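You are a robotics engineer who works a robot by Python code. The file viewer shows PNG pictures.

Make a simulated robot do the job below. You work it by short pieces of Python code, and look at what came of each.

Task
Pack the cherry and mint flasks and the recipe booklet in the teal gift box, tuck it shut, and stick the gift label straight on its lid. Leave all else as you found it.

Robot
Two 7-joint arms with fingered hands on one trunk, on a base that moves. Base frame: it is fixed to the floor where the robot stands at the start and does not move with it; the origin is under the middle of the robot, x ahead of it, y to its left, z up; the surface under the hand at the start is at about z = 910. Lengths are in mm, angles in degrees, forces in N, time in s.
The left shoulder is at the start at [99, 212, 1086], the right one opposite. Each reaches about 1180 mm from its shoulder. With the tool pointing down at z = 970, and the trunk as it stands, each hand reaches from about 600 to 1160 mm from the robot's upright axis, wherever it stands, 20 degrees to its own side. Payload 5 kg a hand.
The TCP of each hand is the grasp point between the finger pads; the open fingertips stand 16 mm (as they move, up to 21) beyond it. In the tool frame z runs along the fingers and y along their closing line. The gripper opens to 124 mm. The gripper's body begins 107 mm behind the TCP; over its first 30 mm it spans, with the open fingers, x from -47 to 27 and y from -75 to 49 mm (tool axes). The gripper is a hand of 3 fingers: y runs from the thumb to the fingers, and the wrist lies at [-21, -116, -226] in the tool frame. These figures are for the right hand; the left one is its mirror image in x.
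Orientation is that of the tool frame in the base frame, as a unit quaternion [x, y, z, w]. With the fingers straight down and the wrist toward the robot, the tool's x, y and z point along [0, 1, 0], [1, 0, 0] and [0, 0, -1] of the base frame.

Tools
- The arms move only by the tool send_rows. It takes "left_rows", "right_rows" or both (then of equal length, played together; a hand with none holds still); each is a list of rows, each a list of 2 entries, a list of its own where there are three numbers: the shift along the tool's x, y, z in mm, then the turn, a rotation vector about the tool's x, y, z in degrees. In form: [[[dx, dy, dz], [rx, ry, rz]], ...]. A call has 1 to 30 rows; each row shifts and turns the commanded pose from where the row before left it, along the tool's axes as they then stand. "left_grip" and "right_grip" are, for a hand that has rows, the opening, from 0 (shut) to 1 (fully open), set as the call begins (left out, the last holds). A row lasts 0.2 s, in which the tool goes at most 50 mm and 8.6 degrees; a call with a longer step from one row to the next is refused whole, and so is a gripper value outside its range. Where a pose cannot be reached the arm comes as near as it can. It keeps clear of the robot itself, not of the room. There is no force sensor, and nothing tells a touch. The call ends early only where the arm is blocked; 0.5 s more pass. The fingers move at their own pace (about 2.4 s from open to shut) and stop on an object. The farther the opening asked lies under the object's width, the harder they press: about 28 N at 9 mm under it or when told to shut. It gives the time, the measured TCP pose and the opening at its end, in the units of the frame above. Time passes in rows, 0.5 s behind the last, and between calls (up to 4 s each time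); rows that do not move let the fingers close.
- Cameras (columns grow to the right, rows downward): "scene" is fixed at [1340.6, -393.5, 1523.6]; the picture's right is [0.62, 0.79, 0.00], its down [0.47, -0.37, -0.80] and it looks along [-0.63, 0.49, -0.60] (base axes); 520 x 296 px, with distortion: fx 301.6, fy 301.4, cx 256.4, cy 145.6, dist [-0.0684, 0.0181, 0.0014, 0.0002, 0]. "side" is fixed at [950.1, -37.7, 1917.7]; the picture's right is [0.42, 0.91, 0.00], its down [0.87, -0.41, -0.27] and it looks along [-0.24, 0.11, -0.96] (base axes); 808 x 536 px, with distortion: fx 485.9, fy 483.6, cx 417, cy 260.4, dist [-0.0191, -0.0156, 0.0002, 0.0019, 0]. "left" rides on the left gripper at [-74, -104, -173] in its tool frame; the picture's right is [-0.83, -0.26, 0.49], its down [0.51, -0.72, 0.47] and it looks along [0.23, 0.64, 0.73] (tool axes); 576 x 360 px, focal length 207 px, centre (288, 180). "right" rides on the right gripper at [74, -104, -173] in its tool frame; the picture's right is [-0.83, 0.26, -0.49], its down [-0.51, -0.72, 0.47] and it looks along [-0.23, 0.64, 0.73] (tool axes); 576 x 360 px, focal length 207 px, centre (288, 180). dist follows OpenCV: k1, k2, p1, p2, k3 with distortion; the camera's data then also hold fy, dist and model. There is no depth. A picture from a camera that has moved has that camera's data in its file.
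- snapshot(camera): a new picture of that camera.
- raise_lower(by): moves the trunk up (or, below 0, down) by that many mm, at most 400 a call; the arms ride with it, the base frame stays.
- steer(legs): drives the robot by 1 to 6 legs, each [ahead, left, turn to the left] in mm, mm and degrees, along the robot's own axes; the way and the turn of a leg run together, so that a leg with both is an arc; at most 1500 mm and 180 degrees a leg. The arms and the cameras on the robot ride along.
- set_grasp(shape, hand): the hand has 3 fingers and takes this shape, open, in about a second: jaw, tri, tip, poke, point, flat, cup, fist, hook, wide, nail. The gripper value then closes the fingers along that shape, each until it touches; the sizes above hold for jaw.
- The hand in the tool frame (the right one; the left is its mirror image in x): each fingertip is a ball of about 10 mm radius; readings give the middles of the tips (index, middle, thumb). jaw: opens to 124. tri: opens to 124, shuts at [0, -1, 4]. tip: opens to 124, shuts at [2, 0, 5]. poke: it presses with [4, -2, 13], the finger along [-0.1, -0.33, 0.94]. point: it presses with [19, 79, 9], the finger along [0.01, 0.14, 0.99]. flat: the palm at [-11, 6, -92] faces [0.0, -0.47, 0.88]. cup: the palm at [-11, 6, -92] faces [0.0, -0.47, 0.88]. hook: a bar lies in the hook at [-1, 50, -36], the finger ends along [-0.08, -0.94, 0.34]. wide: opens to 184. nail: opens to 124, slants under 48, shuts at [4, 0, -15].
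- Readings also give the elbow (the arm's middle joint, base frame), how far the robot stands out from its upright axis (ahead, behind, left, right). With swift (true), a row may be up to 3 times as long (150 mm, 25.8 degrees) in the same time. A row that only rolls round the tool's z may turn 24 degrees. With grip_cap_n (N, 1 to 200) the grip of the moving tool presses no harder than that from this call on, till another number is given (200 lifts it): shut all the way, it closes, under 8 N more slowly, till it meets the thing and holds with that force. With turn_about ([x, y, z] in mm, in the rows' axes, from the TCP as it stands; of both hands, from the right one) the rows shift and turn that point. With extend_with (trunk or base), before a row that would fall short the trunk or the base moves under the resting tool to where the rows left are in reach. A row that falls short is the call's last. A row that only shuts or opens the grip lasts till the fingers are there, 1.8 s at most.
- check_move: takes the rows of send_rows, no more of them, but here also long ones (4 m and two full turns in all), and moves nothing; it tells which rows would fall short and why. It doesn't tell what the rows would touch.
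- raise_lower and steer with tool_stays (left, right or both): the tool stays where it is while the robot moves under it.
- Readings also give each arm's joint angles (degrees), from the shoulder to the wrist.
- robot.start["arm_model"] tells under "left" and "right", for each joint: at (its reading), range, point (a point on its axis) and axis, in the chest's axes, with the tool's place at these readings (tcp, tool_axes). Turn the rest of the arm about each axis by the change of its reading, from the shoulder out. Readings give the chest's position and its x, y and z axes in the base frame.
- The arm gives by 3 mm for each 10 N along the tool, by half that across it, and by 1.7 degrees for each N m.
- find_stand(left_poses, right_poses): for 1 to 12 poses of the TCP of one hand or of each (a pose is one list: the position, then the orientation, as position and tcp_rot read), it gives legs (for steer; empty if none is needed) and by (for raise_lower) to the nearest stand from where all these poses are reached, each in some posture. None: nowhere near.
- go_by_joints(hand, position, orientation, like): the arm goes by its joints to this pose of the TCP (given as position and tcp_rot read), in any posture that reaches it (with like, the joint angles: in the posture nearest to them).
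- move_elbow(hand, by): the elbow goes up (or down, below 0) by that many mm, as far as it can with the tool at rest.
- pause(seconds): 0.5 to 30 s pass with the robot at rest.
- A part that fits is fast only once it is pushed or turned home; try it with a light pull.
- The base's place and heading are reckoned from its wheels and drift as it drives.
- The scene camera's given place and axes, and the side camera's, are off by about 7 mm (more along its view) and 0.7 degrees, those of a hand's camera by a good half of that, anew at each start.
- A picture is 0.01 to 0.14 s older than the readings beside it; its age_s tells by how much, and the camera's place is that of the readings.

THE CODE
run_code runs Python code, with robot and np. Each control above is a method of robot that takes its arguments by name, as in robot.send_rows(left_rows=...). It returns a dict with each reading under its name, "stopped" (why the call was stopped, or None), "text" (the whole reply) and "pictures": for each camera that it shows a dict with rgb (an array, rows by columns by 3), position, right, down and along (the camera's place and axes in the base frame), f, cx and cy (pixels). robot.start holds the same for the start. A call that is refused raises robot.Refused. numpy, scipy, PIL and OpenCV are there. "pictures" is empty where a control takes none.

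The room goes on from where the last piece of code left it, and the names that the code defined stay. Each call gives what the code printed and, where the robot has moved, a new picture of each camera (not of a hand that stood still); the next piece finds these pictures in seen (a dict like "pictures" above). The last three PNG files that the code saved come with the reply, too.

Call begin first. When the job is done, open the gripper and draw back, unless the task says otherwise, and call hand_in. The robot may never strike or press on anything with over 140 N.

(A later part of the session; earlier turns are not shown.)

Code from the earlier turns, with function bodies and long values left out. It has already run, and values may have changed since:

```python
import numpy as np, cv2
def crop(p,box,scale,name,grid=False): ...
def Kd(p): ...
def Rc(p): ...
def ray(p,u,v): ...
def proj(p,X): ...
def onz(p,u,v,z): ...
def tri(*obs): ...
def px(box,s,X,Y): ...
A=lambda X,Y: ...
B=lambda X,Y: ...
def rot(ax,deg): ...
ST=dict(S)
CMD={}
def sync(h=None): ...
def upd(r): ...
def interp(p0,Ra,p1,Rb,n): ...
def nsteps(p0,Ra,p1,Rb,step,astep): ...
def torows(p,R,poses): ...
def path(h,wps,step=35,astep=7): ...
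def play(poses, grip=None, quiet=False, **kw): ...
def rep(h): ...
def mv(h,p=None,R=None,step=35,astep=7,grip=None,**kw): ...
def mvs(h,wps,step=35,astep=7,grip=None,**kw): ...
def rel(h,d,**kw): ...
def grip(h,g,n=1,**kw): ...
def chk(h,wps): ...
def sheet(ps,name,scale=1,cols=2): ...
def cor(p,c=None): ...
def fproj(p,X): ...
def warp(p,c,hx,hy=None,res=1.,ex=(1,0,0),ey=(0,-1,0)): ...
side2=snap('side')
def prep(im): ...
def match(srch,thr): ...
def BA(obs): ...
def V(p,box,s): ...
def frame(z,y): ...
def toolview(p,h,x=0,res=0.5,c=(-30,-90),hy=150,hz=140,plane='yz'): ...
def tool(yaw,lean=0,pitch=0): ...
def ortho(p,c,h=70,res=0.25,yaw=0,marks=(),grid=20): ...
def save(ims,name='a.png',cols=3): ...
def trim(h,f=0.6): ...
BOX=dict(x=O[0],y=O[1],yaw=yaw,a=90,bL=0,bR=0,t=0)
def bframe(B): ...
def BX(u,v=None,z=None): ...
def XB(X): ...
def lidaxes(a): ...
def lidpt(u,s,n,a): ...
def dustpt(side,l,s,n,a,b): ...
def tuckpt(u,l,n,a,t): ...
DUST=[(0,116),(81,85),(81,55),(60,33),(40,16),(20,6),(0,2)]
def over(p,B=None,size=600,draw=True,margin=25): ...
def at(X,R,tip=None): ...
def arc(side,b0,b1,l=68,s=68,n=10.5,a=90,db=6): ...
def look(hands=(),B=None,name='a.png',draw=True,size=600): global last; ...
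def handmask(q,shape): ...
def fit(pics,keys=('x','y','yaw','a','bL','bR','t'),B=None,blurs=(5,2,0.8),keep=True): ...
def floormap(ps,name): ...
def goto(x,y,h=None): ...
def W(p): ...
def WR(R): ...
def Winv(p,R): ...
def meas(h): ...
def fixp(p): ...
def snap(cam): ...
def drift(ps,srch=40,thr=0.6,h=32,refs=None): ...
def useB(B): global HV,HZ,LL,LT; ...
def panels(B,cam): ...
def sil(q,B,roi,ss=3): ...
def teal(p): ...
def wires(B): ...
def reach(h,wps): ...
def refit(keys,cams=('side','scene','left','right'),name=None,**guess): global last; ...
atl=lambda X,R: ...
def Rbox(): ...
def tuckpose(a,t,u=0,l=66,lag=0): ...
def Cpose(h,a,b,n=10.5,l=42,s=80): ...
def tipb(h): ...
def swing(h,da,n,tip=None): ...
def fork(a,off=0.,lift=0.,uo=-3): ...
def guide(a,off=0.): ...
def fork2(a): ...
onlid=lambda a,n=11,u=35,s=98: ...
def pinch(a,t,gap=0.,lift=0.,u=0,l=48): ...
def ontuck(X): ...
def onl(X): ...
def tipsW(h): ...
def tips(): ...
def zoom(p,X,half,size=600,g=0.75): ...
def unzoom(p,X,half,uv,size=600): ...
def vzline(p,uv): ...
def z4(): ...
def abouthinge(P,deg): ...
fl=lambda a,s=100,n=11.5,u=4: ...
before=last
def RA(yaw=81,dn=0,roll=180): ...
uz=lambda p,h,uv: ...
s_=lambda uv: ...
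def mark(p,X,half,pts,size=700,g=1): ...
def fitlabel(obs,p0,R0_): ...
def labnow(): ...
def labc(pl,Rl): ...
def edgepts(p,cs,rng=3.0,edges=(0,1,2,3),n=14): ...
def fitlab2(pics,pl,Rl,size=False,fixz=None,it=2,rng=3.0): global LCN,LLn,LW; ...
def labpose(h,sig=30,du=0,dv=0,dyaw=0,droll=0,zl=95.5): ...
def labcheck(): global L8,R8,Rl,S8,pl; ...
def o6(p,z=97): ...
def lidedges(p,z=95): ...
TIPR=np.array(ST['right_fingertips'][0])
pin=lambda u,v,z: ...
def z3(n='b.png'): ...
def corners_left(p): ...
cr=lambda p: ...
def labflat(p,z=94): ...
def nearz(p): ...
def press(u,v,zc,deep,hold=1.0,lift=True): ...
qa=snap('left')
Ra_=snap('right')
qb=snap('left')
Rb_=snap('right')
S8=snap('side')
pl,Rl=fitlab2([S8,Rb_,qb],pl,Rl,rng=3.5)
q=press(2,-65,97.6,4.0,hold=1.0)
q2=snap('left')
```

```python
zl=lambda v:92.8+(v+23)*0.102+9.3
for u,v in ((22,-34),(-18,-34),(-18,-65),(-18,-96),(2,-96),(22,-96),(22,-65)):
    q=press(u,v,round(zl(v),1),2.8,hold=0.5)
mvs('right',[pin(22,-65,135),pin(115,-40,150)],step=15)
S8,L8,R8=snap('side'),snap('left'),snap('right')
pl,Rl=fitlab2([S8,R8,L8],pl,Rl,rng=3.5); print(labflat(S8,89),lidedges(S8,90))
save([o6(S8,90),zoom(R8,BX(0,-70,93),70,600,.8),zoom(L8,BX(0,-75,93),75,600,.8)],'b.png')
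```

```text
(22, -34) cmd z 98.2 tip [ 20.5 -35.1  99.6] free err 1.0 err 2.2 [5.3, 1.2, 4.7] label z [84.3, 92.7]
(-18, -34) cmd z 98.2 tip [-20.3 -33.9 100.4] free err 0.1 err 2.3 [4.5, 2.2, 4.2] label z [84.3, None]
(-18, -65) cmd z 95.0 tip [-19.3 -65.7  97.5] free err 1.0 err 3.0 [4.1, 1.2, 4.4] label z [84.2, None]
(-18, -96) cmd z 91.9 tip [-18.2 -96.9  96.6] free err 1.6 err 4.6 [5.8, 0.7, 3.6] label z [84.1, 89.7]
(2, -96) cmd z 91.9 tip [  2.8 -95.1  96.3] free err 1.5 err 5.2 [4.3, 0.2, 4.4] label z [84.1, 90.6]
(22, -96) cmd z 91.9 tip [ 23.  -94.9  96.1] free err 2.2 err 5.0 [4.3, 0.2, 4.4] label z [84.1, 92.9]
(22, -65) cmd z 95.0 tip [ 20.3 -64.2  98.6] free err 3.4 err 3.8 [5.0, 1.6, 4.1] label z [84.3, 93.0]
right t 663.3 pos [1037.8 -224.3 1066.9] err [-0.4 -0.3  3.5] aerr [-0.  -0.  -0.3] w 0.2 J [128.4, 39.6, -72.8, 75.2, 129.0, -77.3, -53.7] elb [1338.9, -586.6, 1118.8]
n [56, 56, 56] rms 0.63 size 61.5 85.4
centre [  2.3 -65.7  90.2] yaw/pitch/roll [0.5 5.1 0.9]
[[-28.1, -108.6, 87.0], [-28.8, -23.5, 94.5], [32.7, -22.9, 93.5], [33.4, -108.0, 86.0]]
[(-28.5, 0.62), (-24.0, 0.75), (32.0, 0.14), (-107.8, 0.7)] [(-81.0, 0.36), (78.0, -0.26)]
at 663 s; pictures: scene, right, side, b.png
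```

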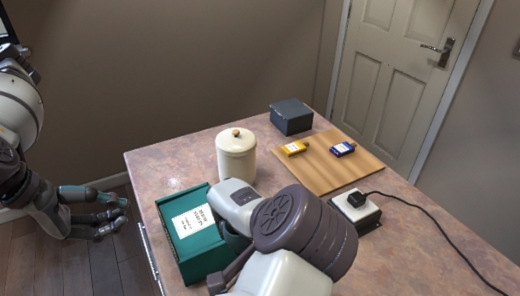

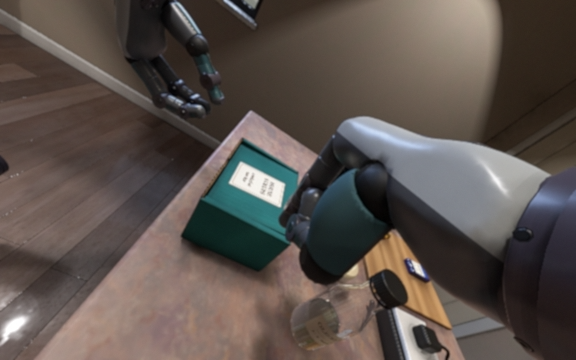

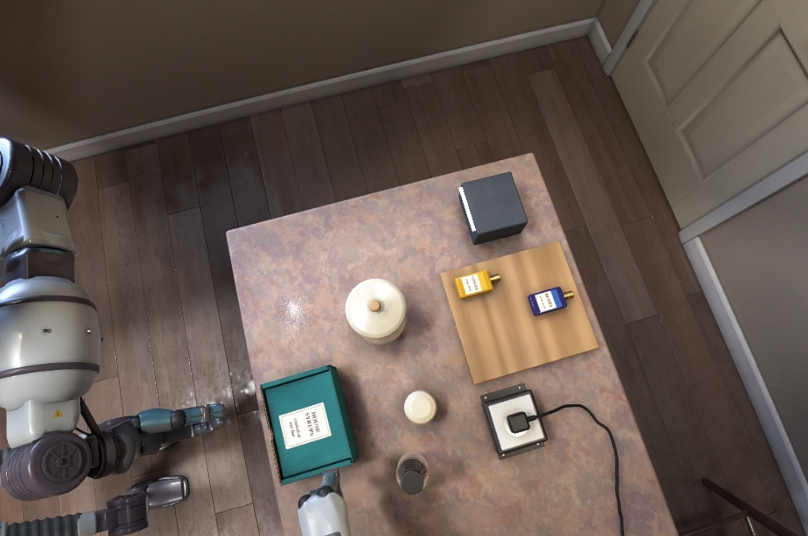

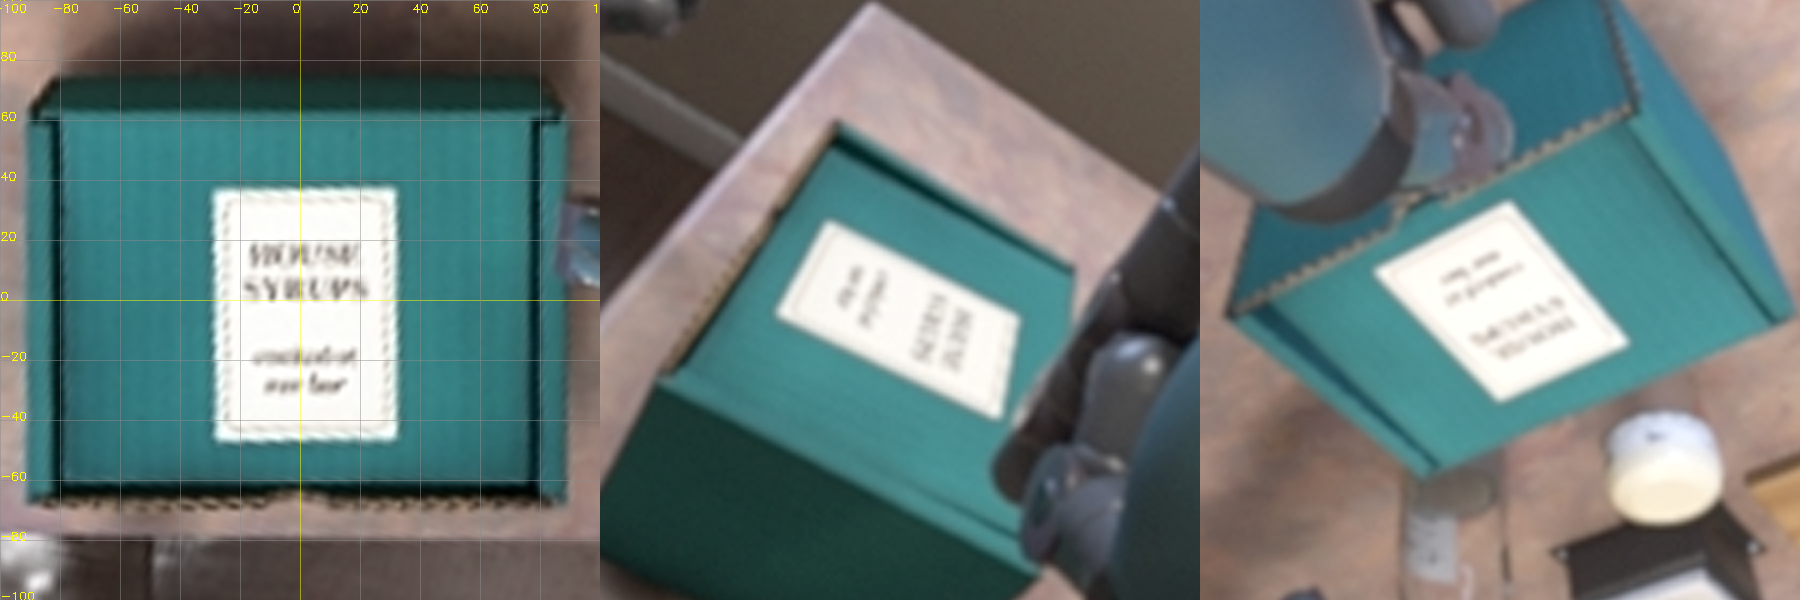

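```python
upd(robot.move_elbow(hand='right',by=90)); rep('right')
mvs('right',[pin(40,-60,140),pin(3,-67,115)],step=15)
mvs('right',[pin(3,-67,101)],step=4); trim('right',0.7)
mvs('right',[pin(3,-67,95.8)],step=1.3); print(np.round(XB(tipsW('right')[0]),1),ST['right_fingertips'][0])
mvs('right',[pin(-5,-63,96.2)],step=1.5); print(np.round(XB(tipsW('right')[0]),1),ST['right_fingertips'][0])
mvs('right',[pin(-5,-63,112)],step=4,quiet=True)
mvs('right',[pin(0,-63,140),pin(115,-60,170)],step=15)
S8,L8,R8=snap('side'),snap('left'),snap('right')
print(labflat(S8,89),lidedges(S8,90))
save([o6(S8,90),zoom(R8,BX(0,-70,93),70,600,.8),zoom(L8,BX(0,-75,93),75,600,.8)],'b.png')
```

```text
right t 664.8 pos [1037.6 -224.2 1066.4] err [-0.6 -0.1  3. ] aerr [-0.1 -0.1 -0.3] w 0.2 J [146.1, 40.1, -102.5, 75.1, 150.1, -68.1, -65.0] elb [1336.0, -607.2, 1213.3]
right t 667.4 pos [ 924.5 -236.9 1029.8] err [ 1.  -1.9  1.4] aerr [-0.2 -0.2 -0.3] w 0.2 J [138.0, 36.4, -92.5, 83.6, 138.2, -59.9, -53.0] elb [1310.0, -573.5, 1172.0]
right t 668.6 pos [ 923.  -236.3 1018.5] err [-0.6 -1.2  4.1] aerr [-0.1 -0.1 -0.3] w 0.2 J [136.8, 36.5, -92.3, 83.9, 137.5, -59.2, -53.4] elb [1314.6, -573.9, 1163.3]
right t 670.3 pos [ 922.2 -234.1 1012.2] err [-1.3  1.   3. ] aerr [-0.1 -0.1 -0.3] w 0.2 J [136.2, 36.4, -92.2, 83.8, 137.2, -59.0, -53.6] elb [1312.0, -574.2, 1157.6]
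[  0.7 -64.   99.2] [3.4, 2.3, 3.7]
right t 672.0 pos [ 916.8 -229.9 1011.8] err [0.6 0.  2.2] aerr [-0.1 -0.1 -0.3] w 0.2 J [136.9, 35.4, -93.0, 83.0, 137.9, -58.7, -53.8] elb [1306.4, -567.8, 1163.6]
[ -3.9 -61.7  98.1] [4.4, 0.8, 4.0]
right t 675.6 pos [1034.7 -243.2 1083.9] err [-0.8  0.7  0.5] aerr [ 0.   0.1 -0.3] w 0.2 J [141.4, 42.4, -90.6, 78.3, 141.8, -71.1, -57.7] elb [1351.5, -610.4, 1179.0]
[(-28.5, 0.63), (-24.0, 0.75), (32.0, 0.17), (-107.8, 0.76)] [(-81.0, 0.37), (78.0, -0.25)]
at 676 s; pictures: scene, right, side, b.png
```

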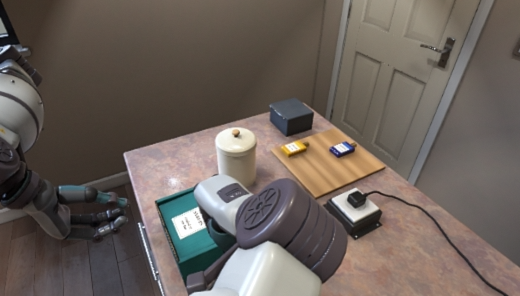

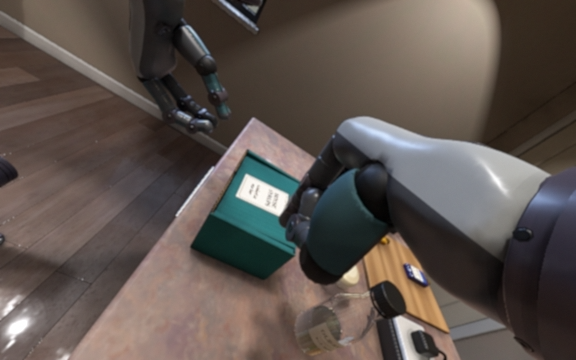

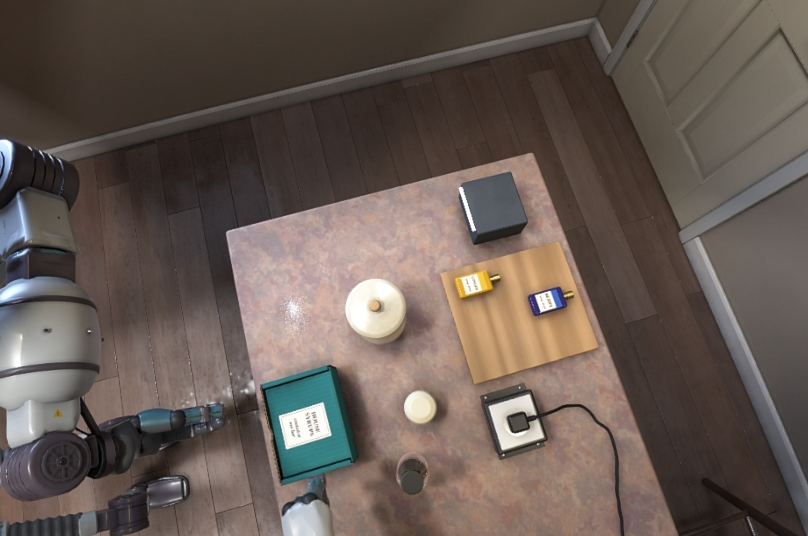

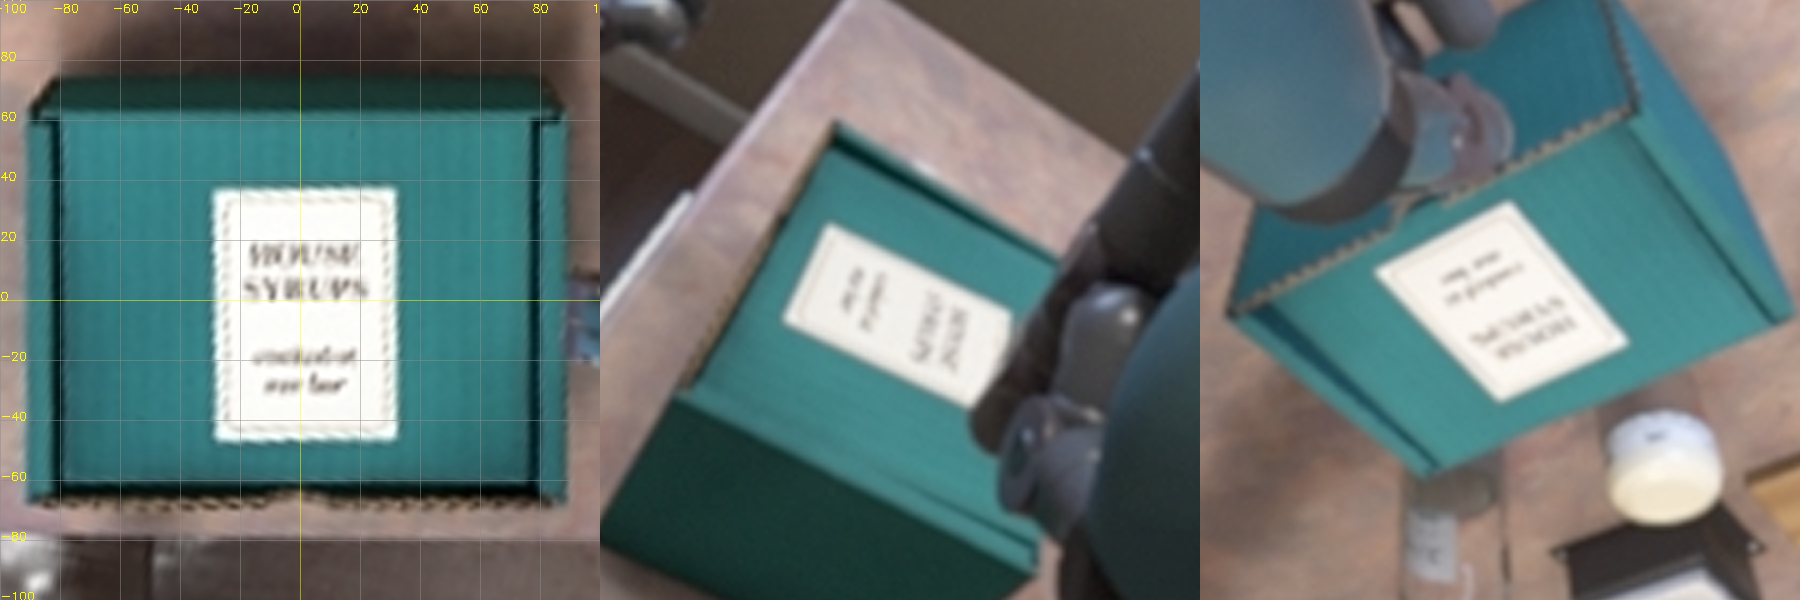

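```python
RK2=tool(BOX['yaw']+170,0,-32)
pin2=lambda u,v,z:at(BX(u,v,z),RK2,TIPR)
print(reach('right',[pin2(60,-70,170),pin2(3,-67,97)]))
upd(robot.move_elbow(hand='right',by=50))
mvs('right',[pin2(60,-70,170),pin2(3,-67,125)],step=12,astep=4)
p,R=meas('right'); wr=p+R@np.array([-21,-116,-226]); el=W(ST['right_elbow']); hd=np.array([1204,-251,1066.])
d=(el-wr)/np.linalg.norm(el-wr); t=(hd-wr)@d; print('wrist',np.round(wr),'elbow',np.round(el),'handle off axis',round(np.linalg.norm(hd-wr-t*d)),'at',round(t))
```

```text
True
right t 679.6 pos [ 924.5 -235.8 1038. ] err [-0.8  0.1  0.4] aerr [-0.3 -0.1  0. ] w 0.2 J [129.2, 44.1, -83.9, 92.2, 140.1, -43.9, -51.6] elb [1359.4, -611.8, 1106.9]
wrist [1138. -283. 1169.] elbow [1380. -646. 1107.] handle off axis 124 at 24
at 680 s; pictures: scene, right, side
```

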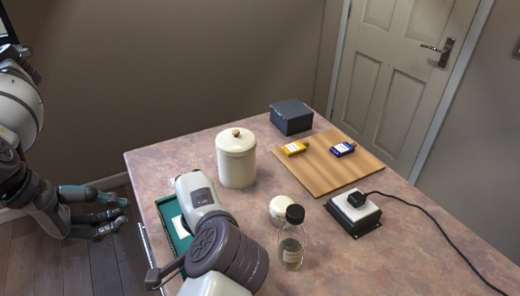

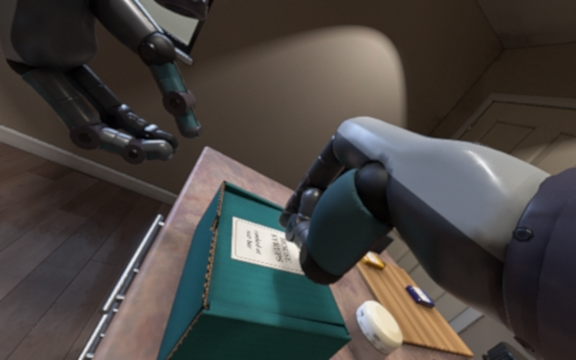

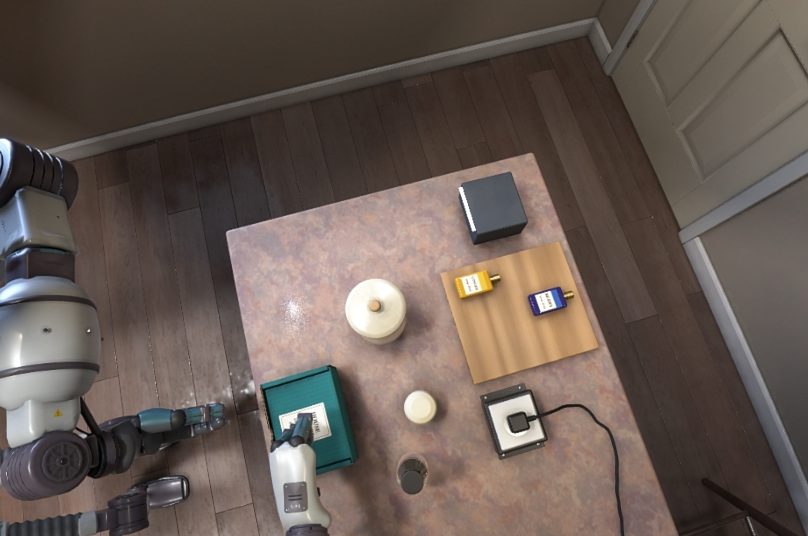

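```python
mvs('right',[pin2(3,-67,103)],step=5); trim('right',0.6)
mvs('right',[pin2(3,-67,95.8)],step=1.3); print(np.round(XB(tipsW('right')[0]),1),ST['right_fingertips'][0])
mvs('right',[pin2(-5,-67,95.8)],step=1.3); print(np.round(XB(tipsW('right')[0]),1),ST['right_fingertips'][0])
mvs('right',[pin2(-5,-67,112)],step=4,quiet=True)
mvs('right',[pin2(0,-70,150),pin2(110,-110,200)],step=15)
S8,L8,R8=snap('side'),snap('left'),snap('right')
print(labflat(S8,89),lidedges(S8,90))
save([o6(S8,90),zoom(R8,BX(0,-70,93),70,600,.8),zoom(L8,BX(0,-75,93),75,600,.8)],'b.png')
```

```text
right t 680.9 pos [ 924.3 -234.8 1016. ] err [-0.9  1.1  0.4] aerr [-0.1 -0.1  0. ] w 0.2 J [127.0, 44.3, -83.5, 92.7, 139.3, -43.1, -52.6] elb [1361.3, -610.1, 1091.7]
right t 682.6 pos [ 925.  -237.5 1010.1] err [-0.2 -1.5  1.7] aerr [-0.1 -0.1  0. ] w 0.2 J [126.3, 44.5, -83.2, 92.9, 139.0, -42.9, -53.0] elb [1364.1, -612.1, 1088.9]
[  2.9 -67.1  97.7] [4.2, 1.8, 3.9]
right t 684.4 pos [ 916.4 -236.3 1009.8] err [-1.  -1.5  1.4] aerr [-0.2 -0.1 -0. ] w 0.2 J [126.4, 43.9, -83.3, 93.1, 138.4, -42.4, -52.2] elb [1358.4, -609.7, 1087.9]
[ -4.3 -68.4  96.8] [5.1, 0.0, 3.6]
right t 688.7 pos [1024.7 -291.8 1114.3] err [-0.4  1.8  1.7] aerr [-0.   0.  -0.1] w 0.2 J [135.1, 54.6, -81.4, 95.1, 144.8, -53.2, -50.7] elb [1414.9, -683.5, 1124.7]
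[(-28.5, 0.62), (-24.0, 0.75), (32.0, 0.17), (-107.8, 0.73)] [(-81.0, 0.36), (78.0, -0.22)]
at 689 s; pictures: scene, right, side, b.png
```

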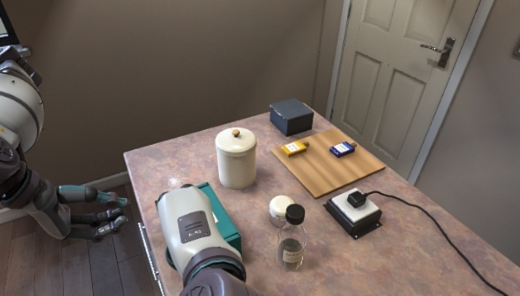

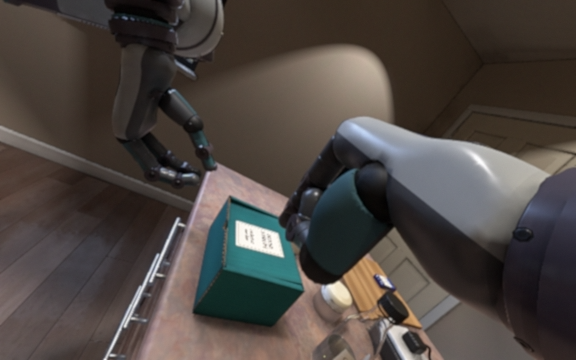

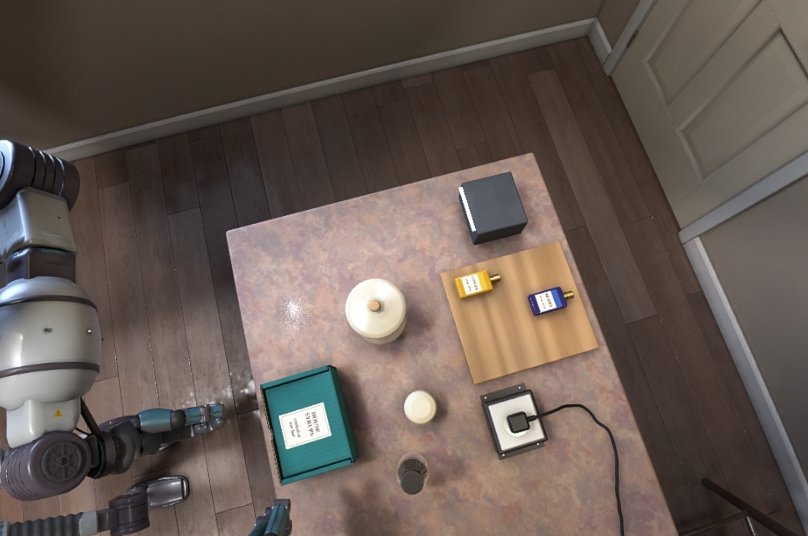

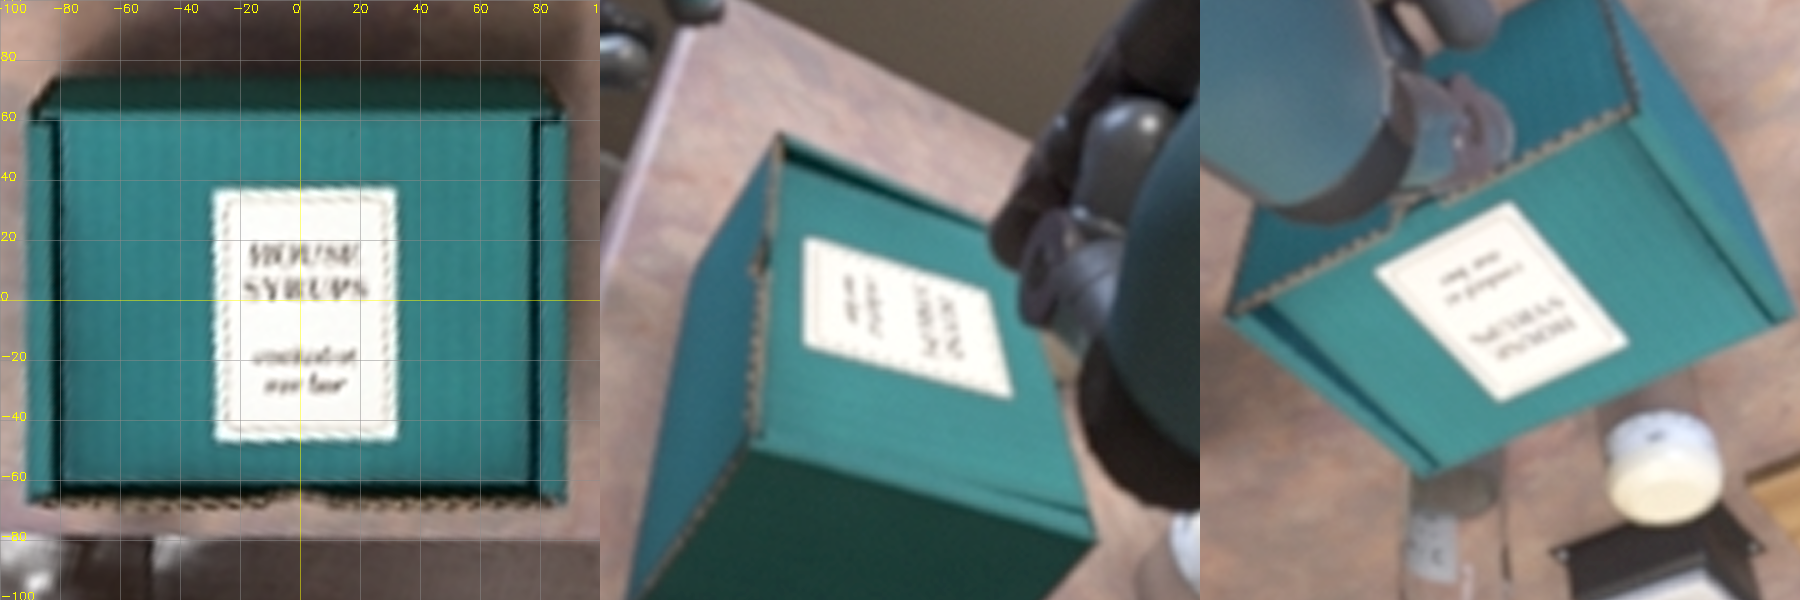

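```python
p,R=CMD['left']
mvs('left',[(BX(-150,-230,220),RA(75,20))],step=20)
mvs('right',[(BX(130,-200,260),tool(140,0,-25))],step=20,astep=5)
upd(robot.set_grasp(shape='jaw',hand='right'))
play({'left':[CMD['left']]*3,'right':[CMD['right']]*3},grip={'left':1.0,'right':1.0},grip_cap_n=28)
upd(robot.pause(seconds=3)); print(ST['left_grip_width'],ST['right_grip_width'])
S=snap('side'); SC=snap('scene')
a=cv2.GaussianBlur(side2['rgb'],(0,0),1).astype(float); b=cv2.GaussianBlur(S['rgb'],(0,0),1).astype(float)
k=np.median(a[150:520,250:680]/np.maximum(b[150:520,250:680],1),axis=(0,1))
d=np.clip(np.abs(a-b*k)*4,0,255).astype(np.uint8)
cr=lambda im:cv2.resize(im[130:536,200:700],None,fx=1.2,fy=1.2,interpolation=cv2.INTER_CUBIC)
save([cr(side2['rgb']),cr(S['rgb']),cr(d)],'b.png')
print([k for k in robot.start['pictures']])
save([cv2.resize(x,None,fx=1.6,fy=1.6,interpolation=cv2.INTER_CUBIC) for x in (robot.start['pictures']['scene']['rgb'],SC['rgb'])],'a.png')
```

```text
left t 690.5 pos [ 744.3 -380.8 1131.1] err [-1.7 -0.7  1.1] aerr [ 0.1 -0.4 -0.1] w 9.4 J [152.0, 53.8, -80.1, 134.2, 90.1, -92.7, -104.2] elb [264.2, -555.7, 1217.5]
right t 692.1 pos [1024.2 -389.5 1171.7] err [-3.2  0.3  1.7] aerr [-0.1 -0.1 -0. ] w 0.2 J [153.4, 65.2, -89.7, 116.7, 118.1, -45.2, -6.8] elb [1452.4, -783.5, 1185.8]
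left t 698.7 pos [ 744.8 -380.5 1130.9] err [-1.1 -0.4  0.9] aerr [ 0.1 -0.4 -0.1] w 116.3 J [151.9, 53.7, -80.4, 134.3, 89.9, -92.5, -104.0] elb [261.3, -555.1, 1221.8]
right t 698.7 pos [1024.5 -389.4 1171.2] err [-2.9  0.5  1.2] aerr [-0.1 -0.2 -0.2] w 120.9 J [153.4, 65.2, -89.7, 116.7, 118.1, -45.2, -6.8] elb [1452.4, -783.5, 1185.8]
116.3 120.9
['scene', 'right', 'left', 'side']
at 703 s; pictures: scene, right, left, side, b.png, a.png
```

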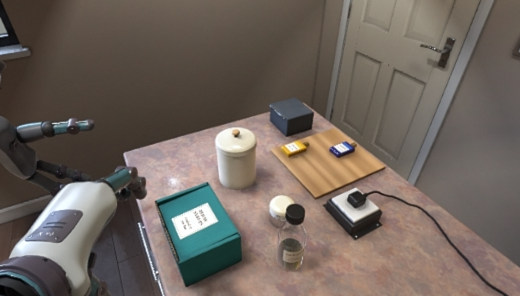

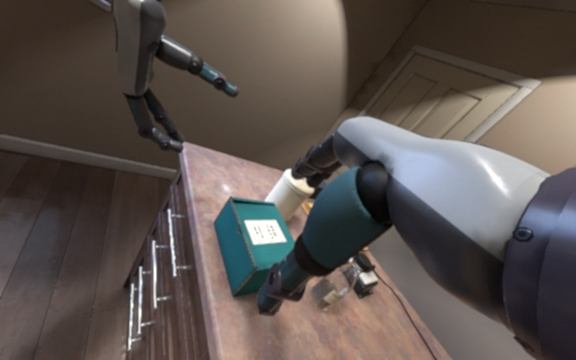

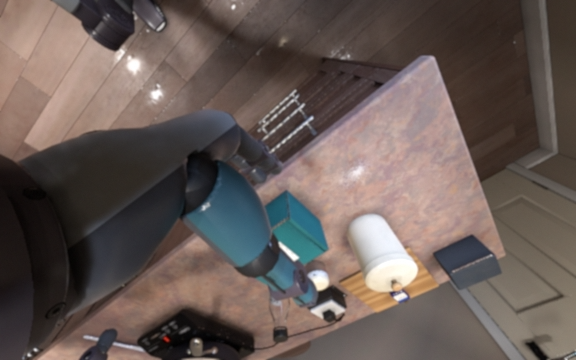

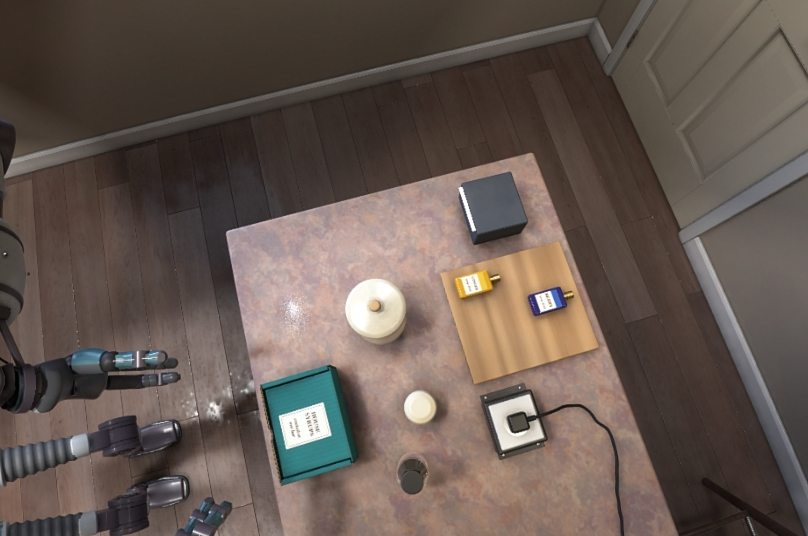

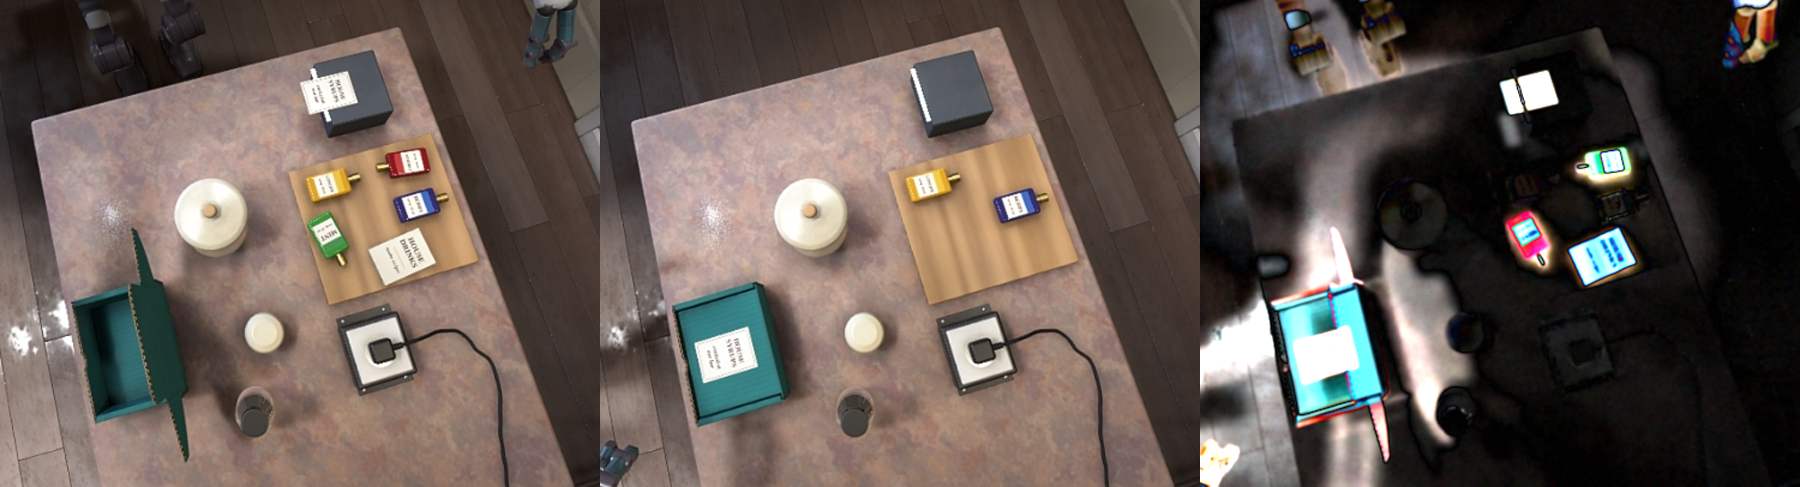

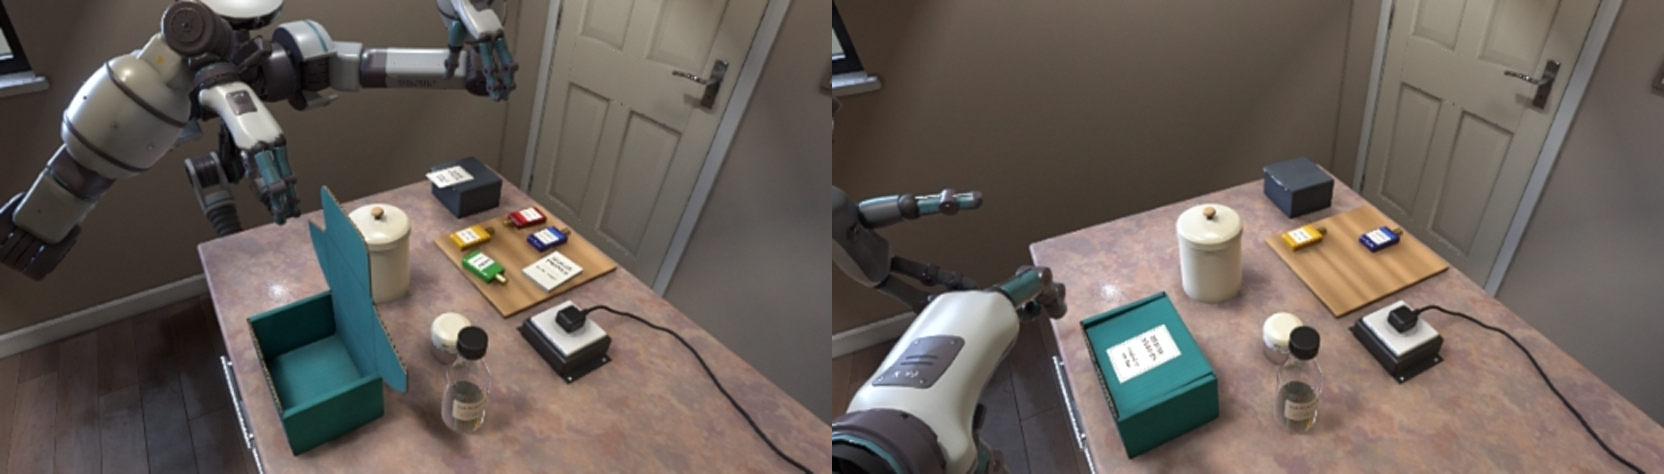

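```python
Lf=snap('left'); hd=np.array([1204,-251,1066.])
print(fproj(cor(Lf),[hd]))
save([mark(Lf,hd,70,[(hd,8)],600,.7),mark(before[2],hd,70,[(hd,8)],600,.7)],'b.png')
print(labflat(snap('side'),89))
```

```text
[[193.9 340.3]]
[(-28.5, 0.58), (-24.0, 0.75), (32.0, 0.16), (-107.8, 0.71)]
at 706 s; pictures: b.png
```

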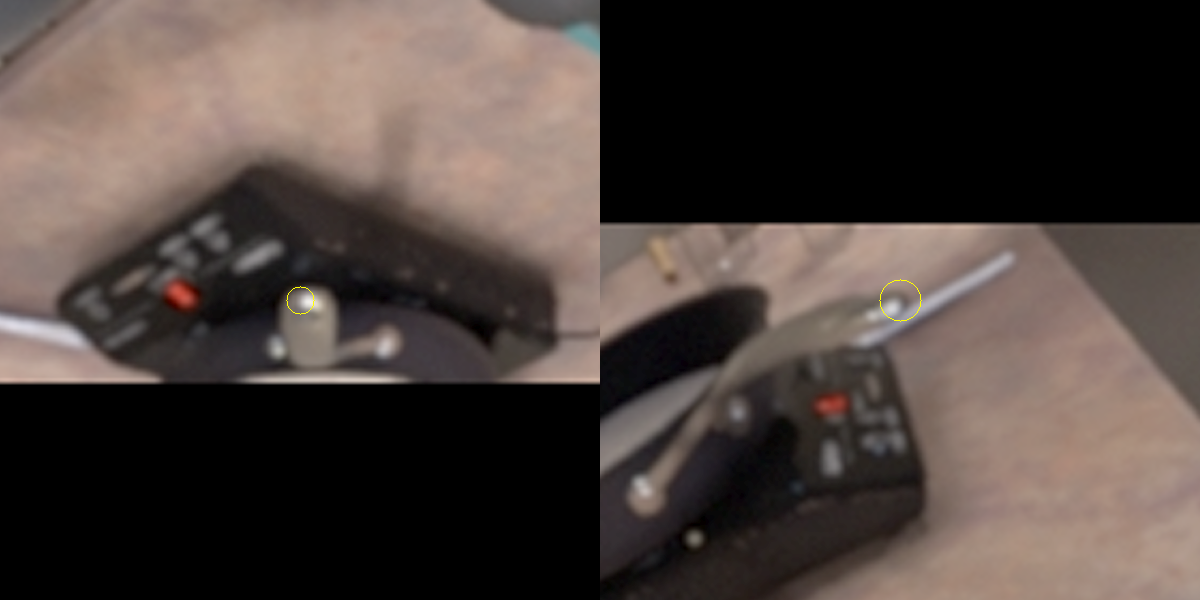

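Request:
hand_in()

```text
Handed in.
```

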